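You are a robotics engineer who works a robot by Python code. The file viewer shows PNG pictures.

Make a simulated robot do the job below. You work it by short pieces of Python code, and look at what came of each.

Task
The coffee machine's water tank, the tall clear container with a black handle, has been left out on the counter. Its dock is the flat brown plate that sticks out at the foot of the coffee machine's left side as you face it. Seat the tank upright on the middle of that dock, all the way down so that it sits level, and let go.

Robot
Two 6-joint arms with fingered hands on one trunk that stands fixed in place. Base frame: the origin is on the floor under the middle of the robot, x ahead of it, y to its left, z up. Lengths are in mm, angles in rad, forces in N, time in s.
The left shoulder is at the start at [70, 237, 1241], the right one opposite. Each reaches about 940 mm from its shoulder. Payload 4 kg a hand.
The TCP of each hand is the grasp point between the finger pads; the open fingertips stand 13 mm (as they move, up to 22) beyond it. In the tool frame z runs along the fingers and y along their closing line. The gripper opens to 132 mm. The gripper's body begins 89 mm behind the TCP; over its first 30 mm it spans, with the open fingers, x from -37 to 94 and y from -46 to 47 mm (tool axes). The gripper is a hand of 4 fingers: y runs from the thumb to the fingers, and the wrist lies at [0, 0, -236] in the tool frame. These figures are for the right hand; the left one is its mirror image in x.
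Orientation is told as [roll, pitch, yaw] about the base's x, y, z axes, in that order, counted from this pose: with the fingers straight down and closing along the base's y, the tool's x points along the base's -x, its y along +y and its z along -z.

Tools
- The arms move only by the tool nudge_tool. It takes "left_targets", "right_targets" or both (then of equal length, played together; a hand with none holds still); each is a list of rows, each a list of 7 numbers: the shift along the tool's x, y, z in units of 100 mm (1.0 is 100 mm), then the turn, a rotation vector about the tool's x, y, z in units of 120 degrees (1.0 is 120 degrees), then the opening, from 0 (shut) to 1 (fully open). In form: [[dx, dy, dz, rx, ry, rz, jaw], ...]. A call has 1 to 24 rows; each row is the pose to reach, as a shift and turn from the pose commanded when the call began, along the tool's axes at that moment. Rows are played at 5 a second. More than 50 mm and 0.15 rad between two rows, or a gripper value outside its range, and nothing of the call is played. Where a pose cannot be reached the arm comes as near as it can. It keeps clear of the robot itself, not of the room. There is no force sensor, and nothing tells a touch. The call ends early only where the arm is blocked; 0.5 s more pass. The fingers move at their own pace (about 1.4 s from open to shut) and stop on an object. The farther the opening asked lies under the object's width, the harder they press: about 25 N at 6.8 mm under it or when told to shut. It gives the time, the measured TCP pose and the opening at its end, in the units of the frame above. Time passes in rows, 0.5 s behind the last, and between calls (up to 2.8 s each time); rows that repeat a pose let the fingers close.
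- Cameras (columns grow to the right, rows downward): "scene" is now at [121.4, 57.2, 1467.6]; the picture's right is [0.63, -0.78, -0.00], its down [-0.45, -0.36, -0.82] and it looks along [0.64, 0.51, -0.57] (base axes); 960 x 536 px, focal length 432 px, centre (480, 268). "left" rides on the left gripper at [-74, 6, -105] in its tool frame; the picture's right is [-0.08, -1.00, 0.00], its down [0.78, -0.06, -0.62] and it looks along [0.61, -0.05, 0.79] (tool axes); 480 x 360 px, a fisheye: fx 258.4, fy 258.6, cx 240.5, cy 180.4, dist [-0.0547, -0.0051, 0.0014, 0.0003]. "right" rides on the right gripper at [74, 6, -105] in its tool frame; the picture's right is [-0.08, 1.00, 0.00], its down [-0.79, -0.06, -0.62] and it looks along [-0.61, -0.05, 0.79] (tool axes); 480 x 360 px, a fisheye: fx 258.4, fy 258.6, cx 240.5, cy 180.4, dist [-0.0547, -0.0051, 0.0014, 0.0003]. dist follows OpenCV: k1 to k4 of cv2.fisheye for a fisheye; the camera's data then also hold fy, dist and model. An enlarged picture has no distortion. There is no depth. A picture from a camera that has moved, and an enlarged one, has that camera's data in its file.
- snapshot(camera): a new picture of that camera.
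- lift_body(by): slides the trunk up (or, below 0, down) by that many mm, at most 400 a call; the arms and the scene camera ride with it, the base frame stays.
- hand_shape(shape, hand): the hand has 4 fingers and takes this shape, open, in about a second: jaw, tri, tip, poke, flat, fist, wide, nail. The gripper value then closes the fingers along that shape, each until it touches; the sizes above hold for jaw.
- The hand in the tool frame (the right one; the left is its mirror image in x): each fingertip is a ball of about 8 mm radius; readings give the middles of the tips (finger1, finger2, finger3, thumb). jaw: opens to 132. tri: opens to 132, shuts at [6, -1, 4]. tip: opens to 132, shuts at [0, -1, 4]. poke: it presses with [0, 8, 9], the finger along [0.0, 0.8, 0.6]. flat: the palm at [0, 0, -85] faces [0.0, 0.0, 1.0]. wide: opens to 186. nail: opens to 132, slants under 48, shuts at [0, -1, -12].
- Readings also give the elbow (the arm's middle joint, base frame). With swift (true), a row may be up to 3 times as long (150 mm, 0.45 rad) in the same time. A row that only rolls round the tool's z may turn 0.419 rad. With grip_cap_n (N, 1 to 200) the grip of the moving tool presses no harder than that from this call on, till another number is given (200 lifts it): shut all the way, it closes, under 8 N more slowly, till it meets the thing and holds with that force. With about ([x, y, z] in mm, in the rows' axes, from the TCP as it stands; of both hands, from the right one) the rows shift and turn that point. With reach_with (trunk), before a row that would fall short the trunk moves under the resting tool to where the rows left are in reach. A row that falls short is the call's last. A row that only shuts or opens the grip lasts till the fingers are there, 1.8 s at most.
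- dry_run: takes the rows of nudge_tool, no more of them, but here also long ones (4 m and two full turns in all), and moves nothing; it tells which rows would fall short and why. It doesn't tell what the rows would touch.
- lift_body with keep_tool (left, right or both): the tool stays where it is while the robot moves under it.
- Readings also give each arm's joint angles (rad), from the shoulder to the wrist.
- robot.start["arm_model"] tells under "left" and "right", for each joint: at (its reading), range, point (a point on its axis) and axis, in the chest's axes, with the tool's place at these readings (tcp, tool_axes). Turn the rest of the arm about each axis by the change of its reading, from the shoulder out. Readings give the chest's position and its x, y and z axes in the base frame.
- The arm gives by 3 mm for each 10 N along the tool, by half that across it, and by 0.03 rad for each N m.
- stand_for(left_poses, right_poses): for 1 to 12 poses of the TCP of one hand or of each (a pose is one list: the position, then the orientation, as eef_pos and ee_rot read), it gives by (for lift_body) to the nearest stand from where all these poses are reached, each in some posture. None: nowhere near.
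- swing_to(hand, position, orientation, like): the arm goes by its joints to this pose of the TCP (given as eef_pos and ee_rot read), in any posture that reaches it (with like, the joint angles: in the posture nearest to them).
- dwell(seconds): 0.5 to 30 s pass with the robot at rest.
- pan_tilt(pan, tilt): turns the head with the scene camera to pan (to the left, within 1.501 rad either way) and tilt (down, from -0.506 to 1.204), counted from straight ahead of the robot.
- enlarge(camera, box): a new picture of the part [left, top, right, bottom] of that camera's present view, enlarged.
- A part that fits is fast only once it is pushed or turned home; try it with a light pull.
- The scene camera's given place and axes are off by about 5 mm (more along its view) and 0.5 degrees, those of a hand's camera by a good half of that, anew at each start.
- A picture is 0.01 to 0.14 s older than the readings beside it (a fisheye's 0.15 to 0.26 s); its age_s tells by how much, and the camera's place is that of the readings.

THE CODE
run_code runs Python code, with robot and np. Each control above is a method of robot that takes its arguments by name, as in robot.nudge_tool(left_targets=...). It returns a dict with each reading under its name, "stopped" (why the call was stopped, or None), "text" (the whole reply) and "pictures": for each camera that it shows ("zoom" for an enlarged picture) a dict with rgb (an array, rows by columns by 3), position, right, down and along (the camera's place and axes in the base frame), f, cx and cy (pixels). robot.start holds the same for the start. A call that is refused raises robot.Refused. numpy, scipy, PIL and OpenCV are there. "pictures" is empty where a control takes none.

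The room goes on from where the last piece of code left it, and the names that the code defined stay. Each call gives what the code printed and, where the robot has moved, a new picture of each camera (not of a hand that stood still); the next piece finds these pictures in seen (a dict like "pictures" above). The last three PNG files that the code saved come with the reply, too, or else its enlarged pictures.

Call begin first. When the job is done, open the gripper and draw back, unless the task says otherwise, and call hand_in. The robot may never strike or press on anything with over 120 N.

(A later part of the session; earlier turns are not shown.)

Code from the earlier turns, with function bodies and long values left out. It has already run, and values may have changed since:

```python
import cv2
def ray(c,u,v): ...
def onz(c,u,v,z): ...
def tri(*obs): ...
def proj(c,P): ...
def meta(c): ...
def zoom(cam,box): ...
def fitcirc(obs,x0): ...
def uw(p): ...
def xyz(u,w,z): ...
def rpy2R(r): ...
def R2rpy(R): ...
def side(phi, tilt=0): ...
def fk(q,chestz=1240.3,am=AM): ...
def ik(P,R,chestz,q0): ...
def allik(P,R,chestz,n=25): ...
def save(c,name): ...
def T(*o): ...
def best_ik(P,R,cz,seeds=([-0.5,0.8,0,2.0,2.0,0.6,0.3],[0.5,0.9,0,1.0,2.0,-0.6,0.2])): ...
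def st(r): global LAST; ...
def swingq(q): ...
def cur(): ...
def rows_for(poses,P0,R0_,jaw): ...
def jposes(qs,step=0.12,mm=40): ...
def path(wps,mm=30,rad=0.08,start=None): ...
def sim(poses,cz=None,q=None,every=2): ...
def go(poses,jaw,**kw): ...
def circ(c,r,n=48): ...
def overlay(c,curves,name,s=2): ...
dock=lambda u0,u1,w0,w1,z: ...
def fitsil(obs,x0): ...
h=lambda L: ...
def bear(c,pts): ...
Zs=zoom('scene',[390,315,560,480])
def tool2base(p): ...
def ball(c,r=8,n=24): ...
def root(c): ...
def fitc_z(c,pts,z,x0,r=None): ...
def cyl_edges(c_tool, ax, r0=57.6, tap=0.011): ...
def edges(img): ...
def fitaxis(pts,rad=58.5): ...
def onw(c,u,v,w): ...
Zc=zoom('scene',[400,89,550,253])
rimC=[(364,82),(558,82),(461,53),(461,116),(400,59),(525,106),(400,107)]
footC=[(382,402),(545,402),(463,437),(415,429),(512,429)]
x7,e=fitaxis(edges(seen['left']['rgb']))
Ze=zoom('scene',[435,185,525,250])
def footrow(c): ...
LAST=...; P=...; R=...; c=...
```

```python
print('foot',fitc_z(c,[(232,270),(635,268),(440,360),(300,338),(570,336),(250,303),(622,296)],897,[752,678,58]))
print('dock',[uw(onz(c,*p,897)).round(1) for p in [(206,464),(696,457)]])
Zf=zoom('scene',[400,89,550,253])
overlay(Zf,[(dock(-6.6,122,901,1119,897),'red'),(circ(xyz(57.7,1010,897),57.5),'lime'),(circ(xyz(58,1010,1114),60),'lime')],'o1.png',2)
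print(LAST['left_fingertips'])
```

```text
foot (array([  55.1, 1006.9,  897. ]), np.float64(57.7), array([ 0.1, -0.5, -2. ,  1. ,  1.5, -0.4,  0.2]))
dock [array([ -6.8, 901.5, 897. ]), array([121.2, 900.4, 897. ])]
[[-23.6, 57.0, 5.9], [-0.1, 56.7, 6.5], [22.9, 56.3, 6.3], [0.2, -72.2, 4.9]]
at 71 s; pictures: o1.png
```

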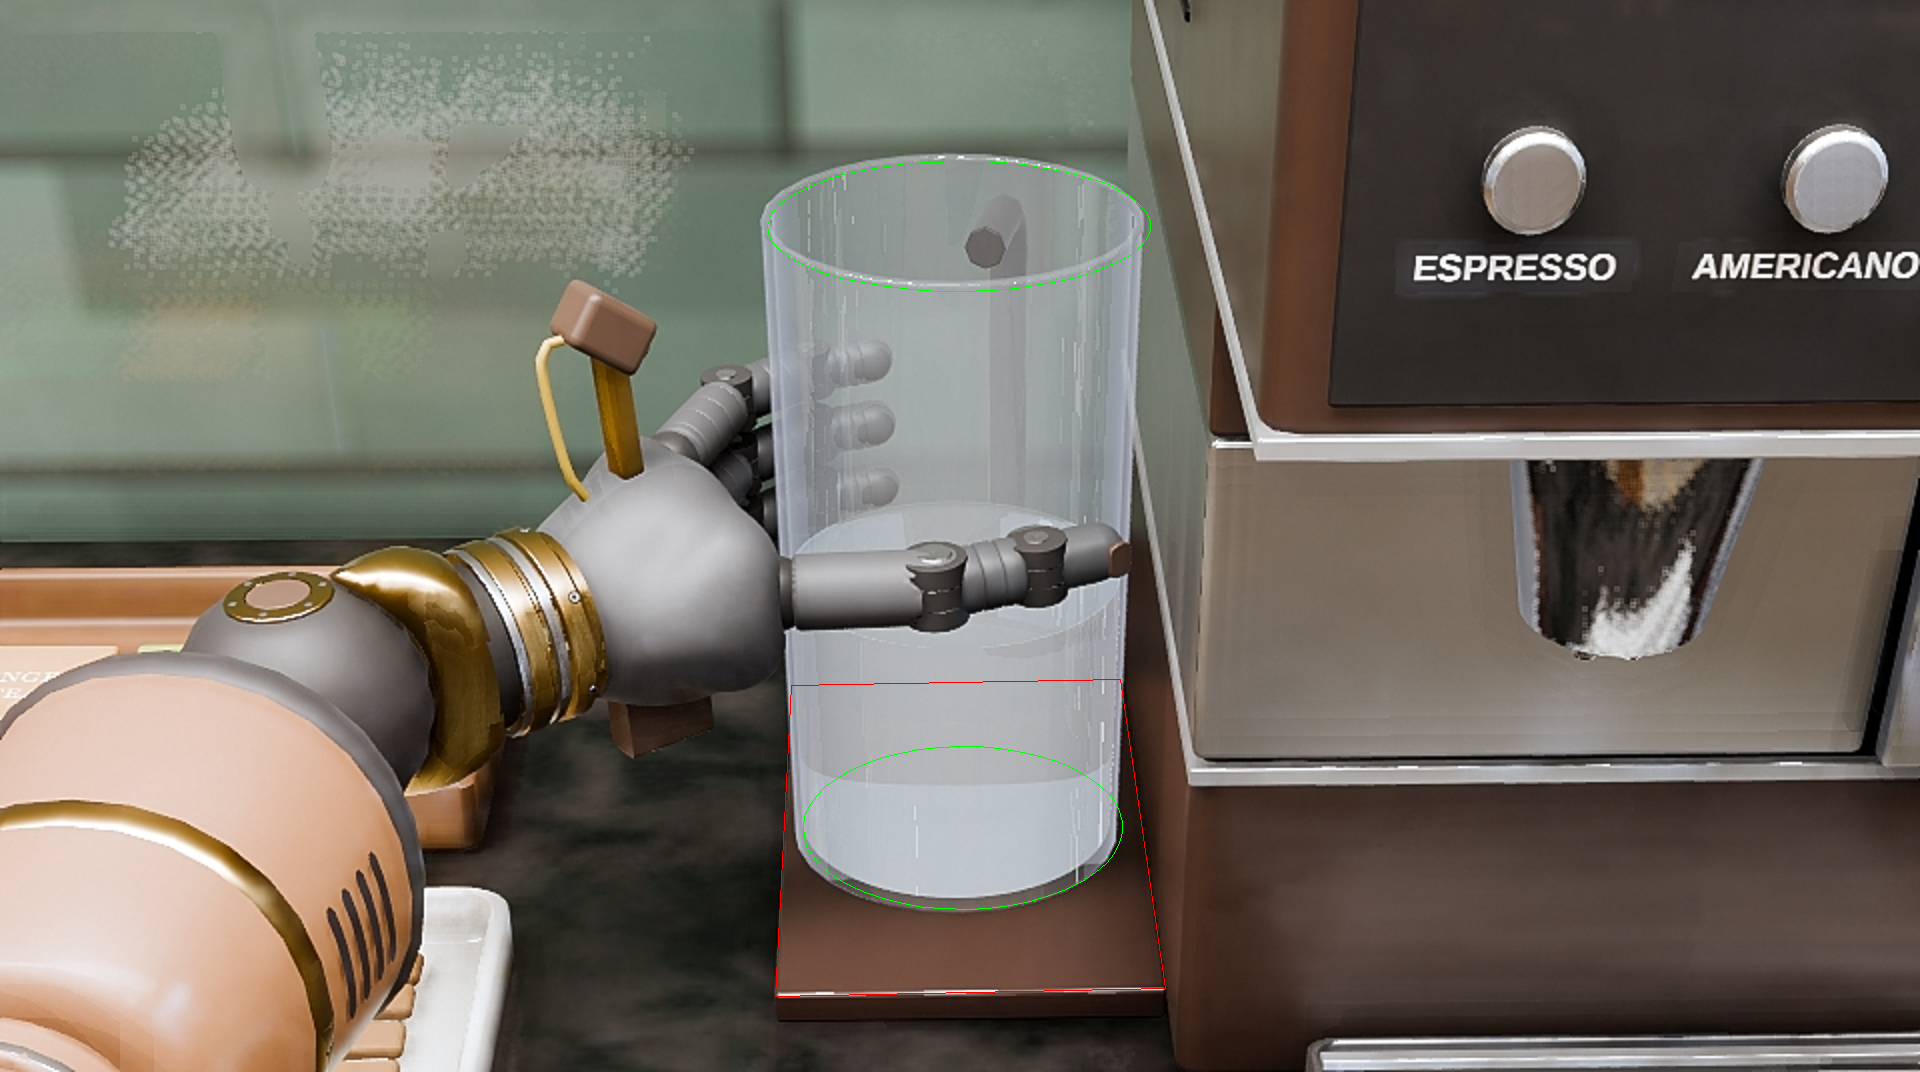

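```python
P,R=cur();d=R.T@np.array([0,0,2.5])/100
r=robot.nudge_tool(left_targets=[[*map(float,d),0,0,0,0.0]]*2);st(r)
r=robot.nudge_tool(left_targets=[[0,0,0,0,0,0,j] for j in (0.58,0.61,0.64,0.68,0.72,0.74)]);st(r);print(r['left_fingertips'])
Zg=zoom('scene',[400,89,550,253])
P,R=cur();a=R[:,2].copy();a[2]=0;a/=np.linalg.norm(a)
psR=path([(P-50*a+[0,0,4],R),(P-100*a+[0,0,12],R)],mm=10);sim(psR,every=2)
```

```text
t 71.3 stopped None pos [ 751.6  677.9 1022.3] uw [  52.1 1010.8 1022.3] rot [-2.893, -1.528, 2.703] gap 111.8 q [0.738, 0.841, 0.0, 0.648, 2.203, -0.826, -0.014] chest 1191.1
t 74.6 stopped None pos [ 750.7  678.  1020.6] uw [  51.4 1010.2 1020.6] rot [-2.99, -1.528, 2.8] gap 136.6 q [0.752, 0.836, 0.0, 0.625, 2.204, -0.836, -0.031] chest 1190.9
[[-22.7, 77.0, 4.2], [-0.4, 76.7, 3.9], [22.5, 76.3, 3.7], [-0.5, -79.5, 2.5]]
0 [  45. 1006. 1021.] [ 0.7   0.86  0.    0.67  2.23 -0.82 -0.01] err 0.0 wrist [-151.  873. 1011.] elbow [-185.  532. 1032.]
2 [  31.  996. 1023.] [ 0.61  0.9   0.    0.76  2.3  -0.79  0.01] err 0.0 wrist [-165.  864. 1013.] elbow [-208.  524. 1027.]
4 [  17.  987. 1024.] [ 0.52  0.94  0.    0.84  2.37 -0.76  0.01] err 0.0 wrist [-179.  854. 1014.] elbow [-230.  515. 1025.]
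6 [   3.  978. 1026.] [ 0.44  0.99  0.    0.91  2.47 -0.73  0.  ] err 0.0 wrist [-192.  845. 1016.] elbow [-252.  507. 1027.]
8 [ -11.  968. 1029.] [ 0.34  1.05  0.    0.97  2.57 -0.7  -0.03] err 0.0 wrist [-206.  836. 1019.] elbow [-274.  500. 1033.]
10 [ -24.  959. 1031.] [ 0.25  1.11  0.    1.02  2.71 -0.68 -0.07] err 0.0 wrist [-220.  826. 1021.] elbow [-295.  492. 1043.]
11 [ -31.  954. 1033.] [ 0.19  1.14  0.    1.05  2.79 -0.66 -0.11] err 0.0 wrist [-227.  822. 1023.] elbow [-306.  489. 1050.]
at 75 s; pictures: scene, left, 120_zoom.png
```

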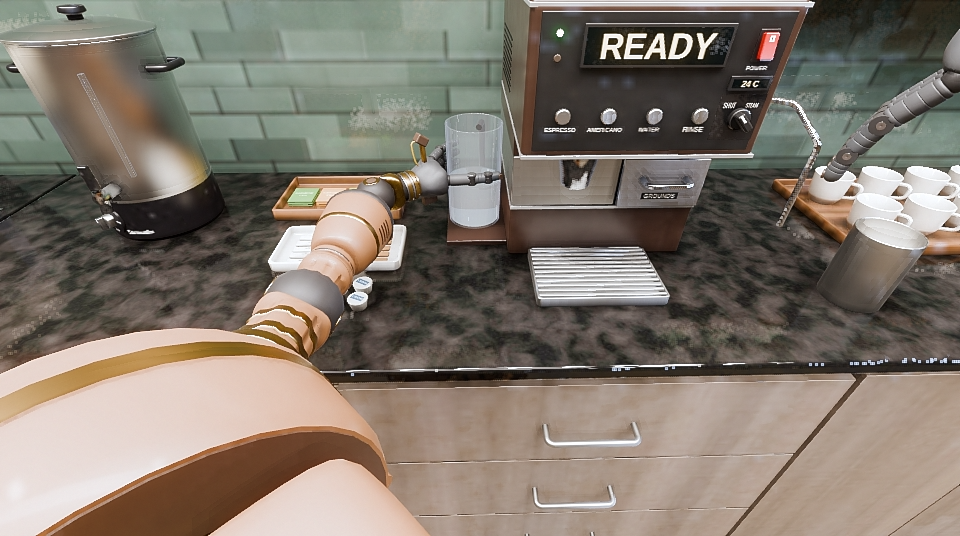

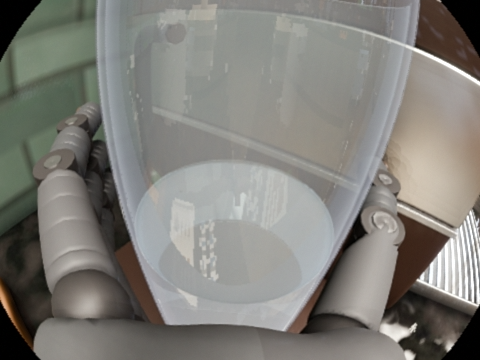

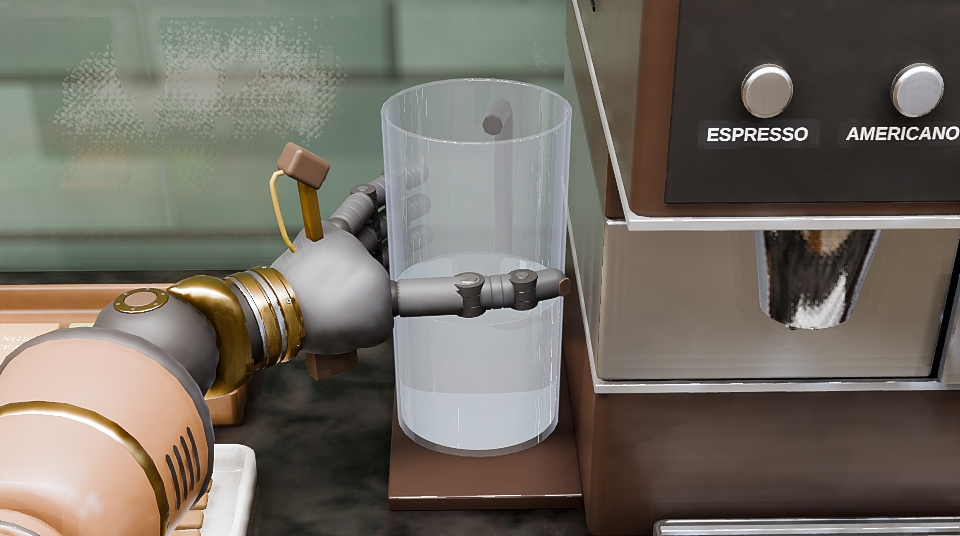

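```python
P,R=cur()
r=go(path([(P-45*a+[0,0,4],R),(P-90*a+[0,0,10],R)],mm=8),0.74)
Zh=zoom('scene',[400,89,550,253])
r=robot.lift_body(by=200);st(r)
r=robot.dwell(seconds=2);st(r)
S9=robot.snapshot(camera='scene')['pictures']['scene']
p=proj(S9,[xyz(55,1060,1120),xyz(55,900,885)]);print(p)
Zi=zoom('scene',[400,int(p[0,1])-15,550,int(p[1,1])+10])
overlay(Zi,[(dock(-6.6,122,901,1119,897),'red'),(circ(xyz(57.7,1010,897),57.5),'lime'),(circ(xyz(58,1010,1114),60),'lime')],'o1.png',2)
```

```text
t 78.4 stopped None pos [ 663.9  696.2 1031.7] uw [ -22.8  961.7 1031.7] rot [-2.941, -1.528, 2.749] gap 137.5 q [0.264, 1.101, 0.0, 1.014, 2.69, -0.686, -0.061] chest 1188.7
t 81.3 stopped None pos [ 662.9  699.3 1228.4] uw [ -25.7  963.2 1228.4] rot [-2.908, -1.531, 2.722] gap 137.5 q [0.251, 1.107, 0.0, 1.012, 2.71, -0.684, -0.073] chest 1389.6
t 83.3 stopped None pos [ 664.7  698.3 1231.6] uw [ -23.8  963.8 1231.6] rot [-2.933, -1.529, 2.741] gap 137.5 q [0.265, 1.1, 0.0, 1.009, 2.69, -0.688, -0.063] chest 1390.1
[[473.159 195.844]
 [475.59  312.806]]
at 83 s; pictures: scene, right, left, o1.png
```

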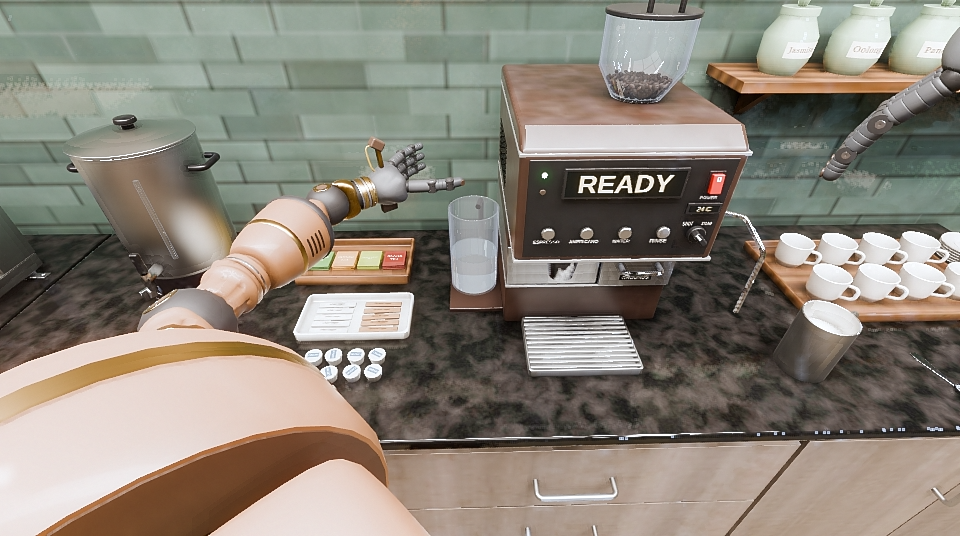

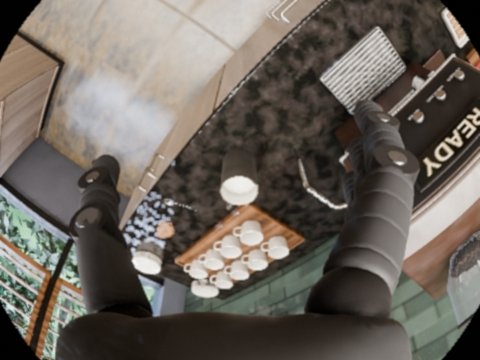

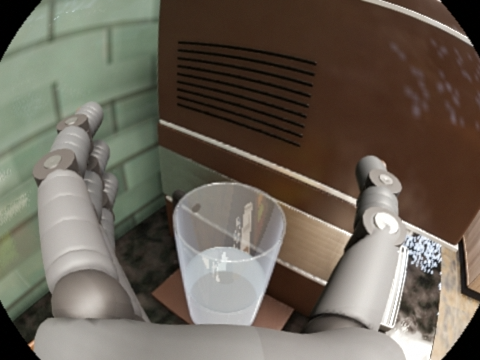

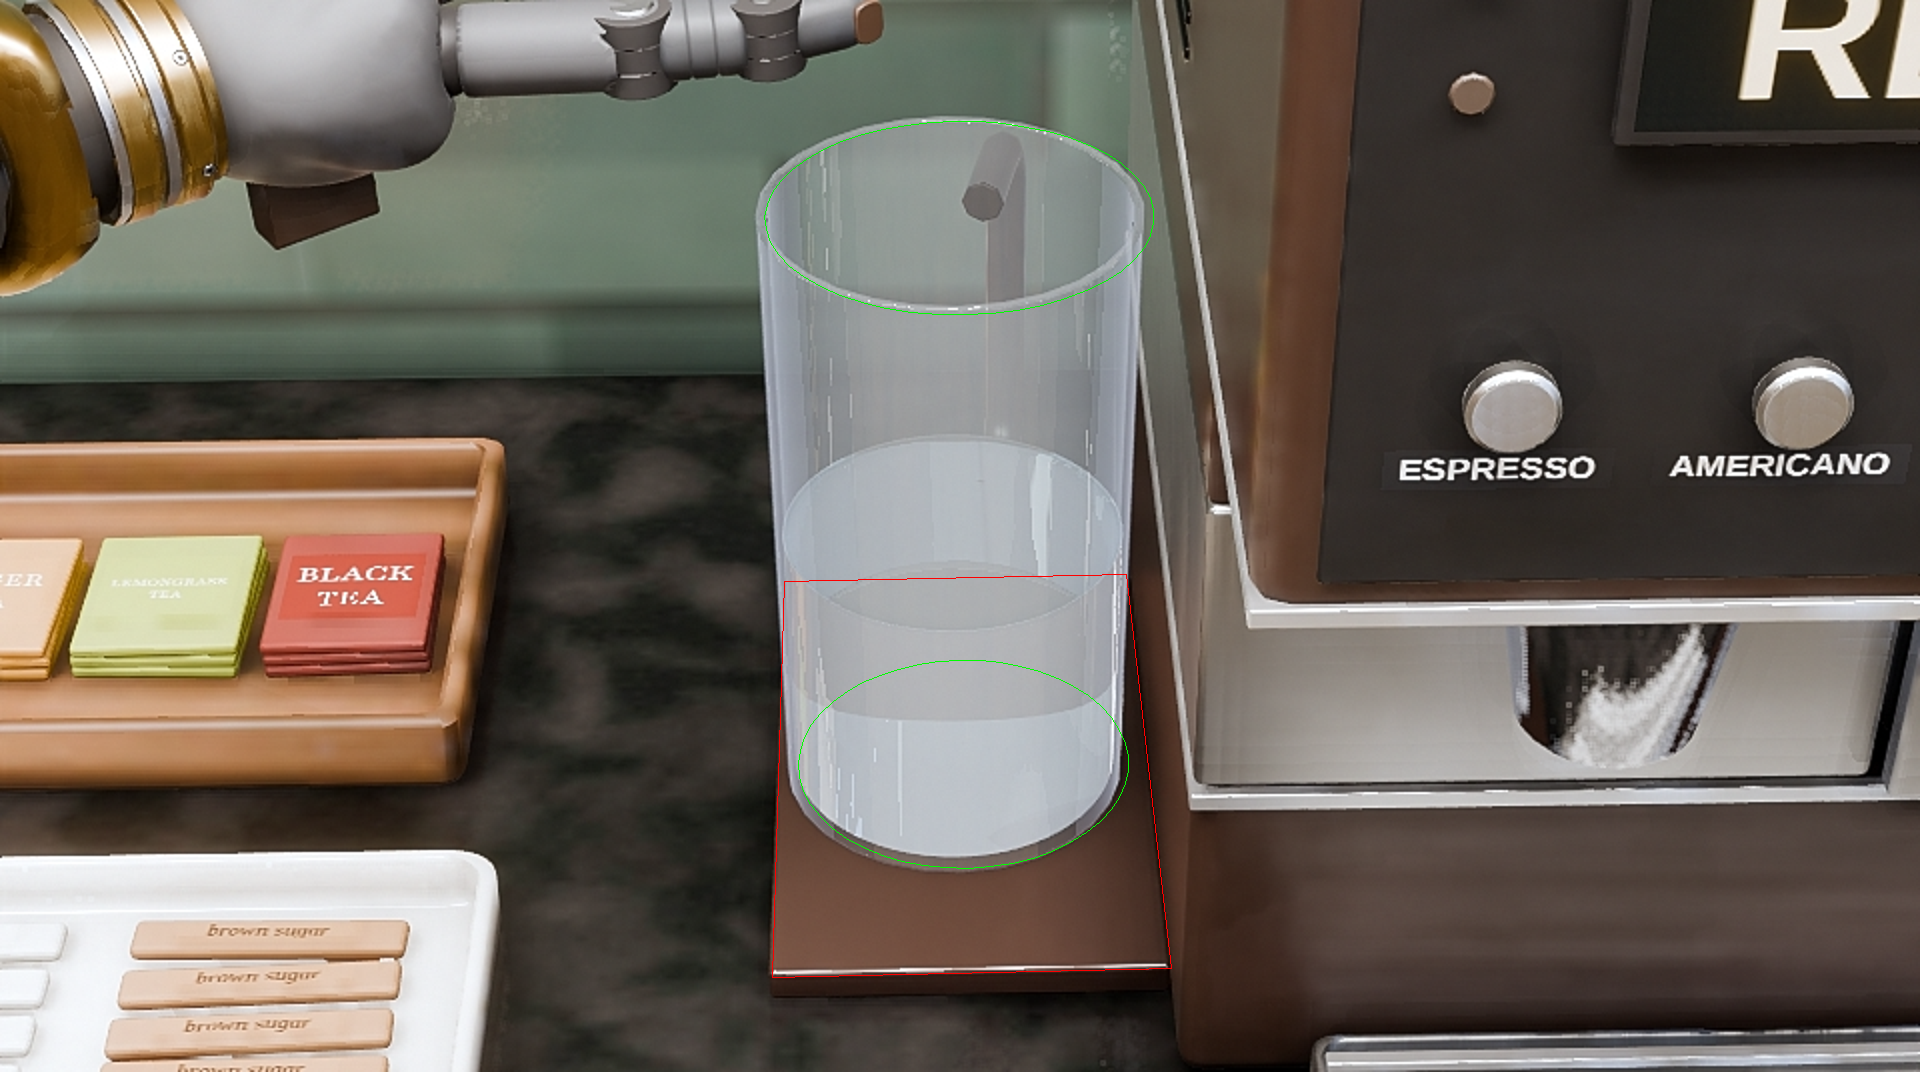

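```python
Zj=zoom('left',[140,170,310,335])
overlay(Zj,[(dock(-11,117,904,1121,897),'red'),(circ(xyz(53,1012.5,897),57.5),'lime'),(circ(xyz(53,1012.5,1114),60),'lime')],'o1.png',2)
r=robot.nudge_tool(left_targets=[[0,0,0,0,0,0,1.0]]);st(r)
r=robot.lift_body(by=50);st(r)
```

```text
t 84.6 stopped None pos [ 663.   696.4 1230.5] uw [ -23.6  961.2 1230.5] rot [-2.943, -1.527, 2.748] gap 186.0 q [0.271, 1.094, 0.0, 1.009, 2.677, -0.689, -0.058] chest 1390.1
t 85.8 stopped None pos [ 663.1  697.5 1280.4] uw [ -24.3  962.1 1280.4] rot [-2.931, -1.526, 2.741] gap 186.0 q [0.267, 1.1, 0.0, 1.011, 2.684, -0.688, -0.059] chest 1440.4
at 86 s; pictures: scene, right, left, o1.png
```

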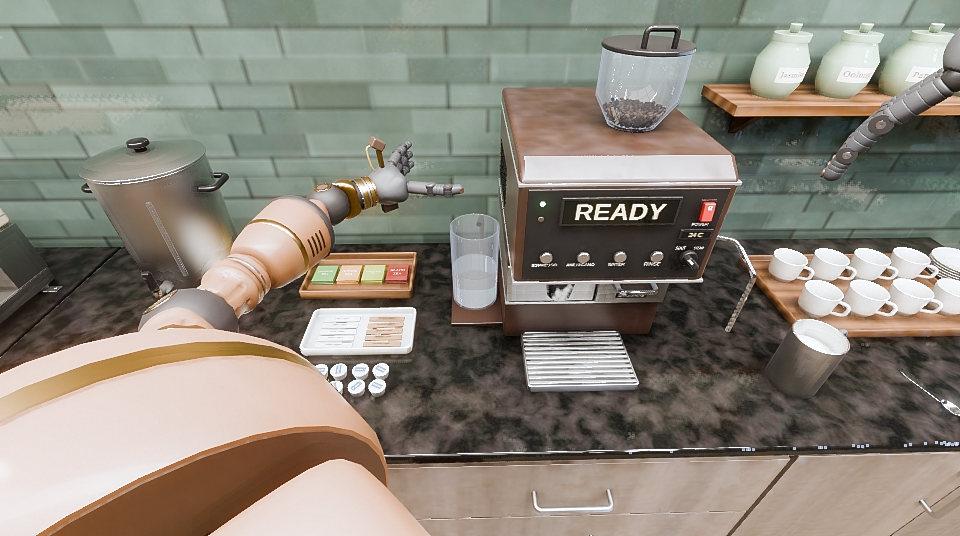

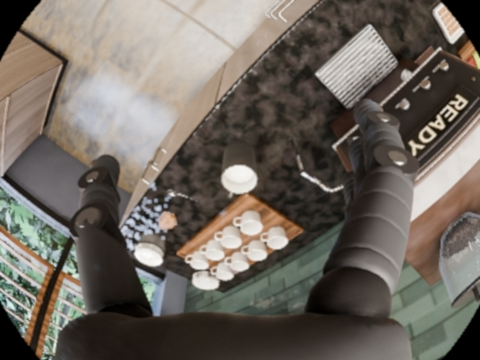

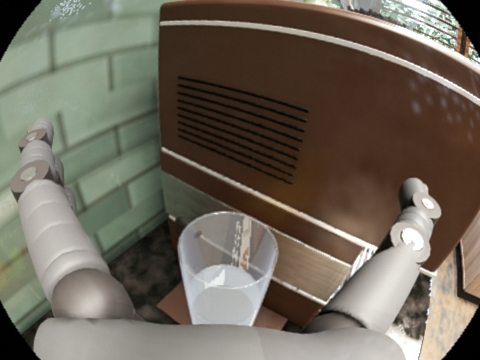

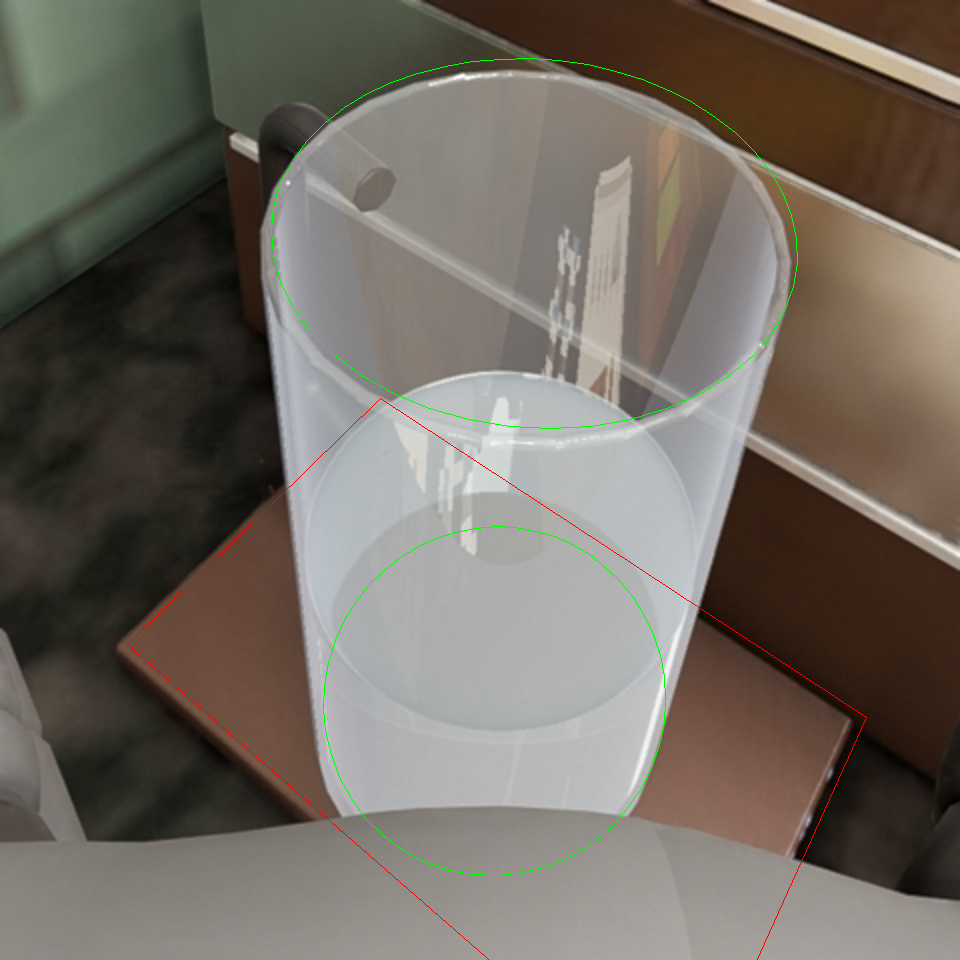

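Request:
hand_in()

```text
Handed in.
```

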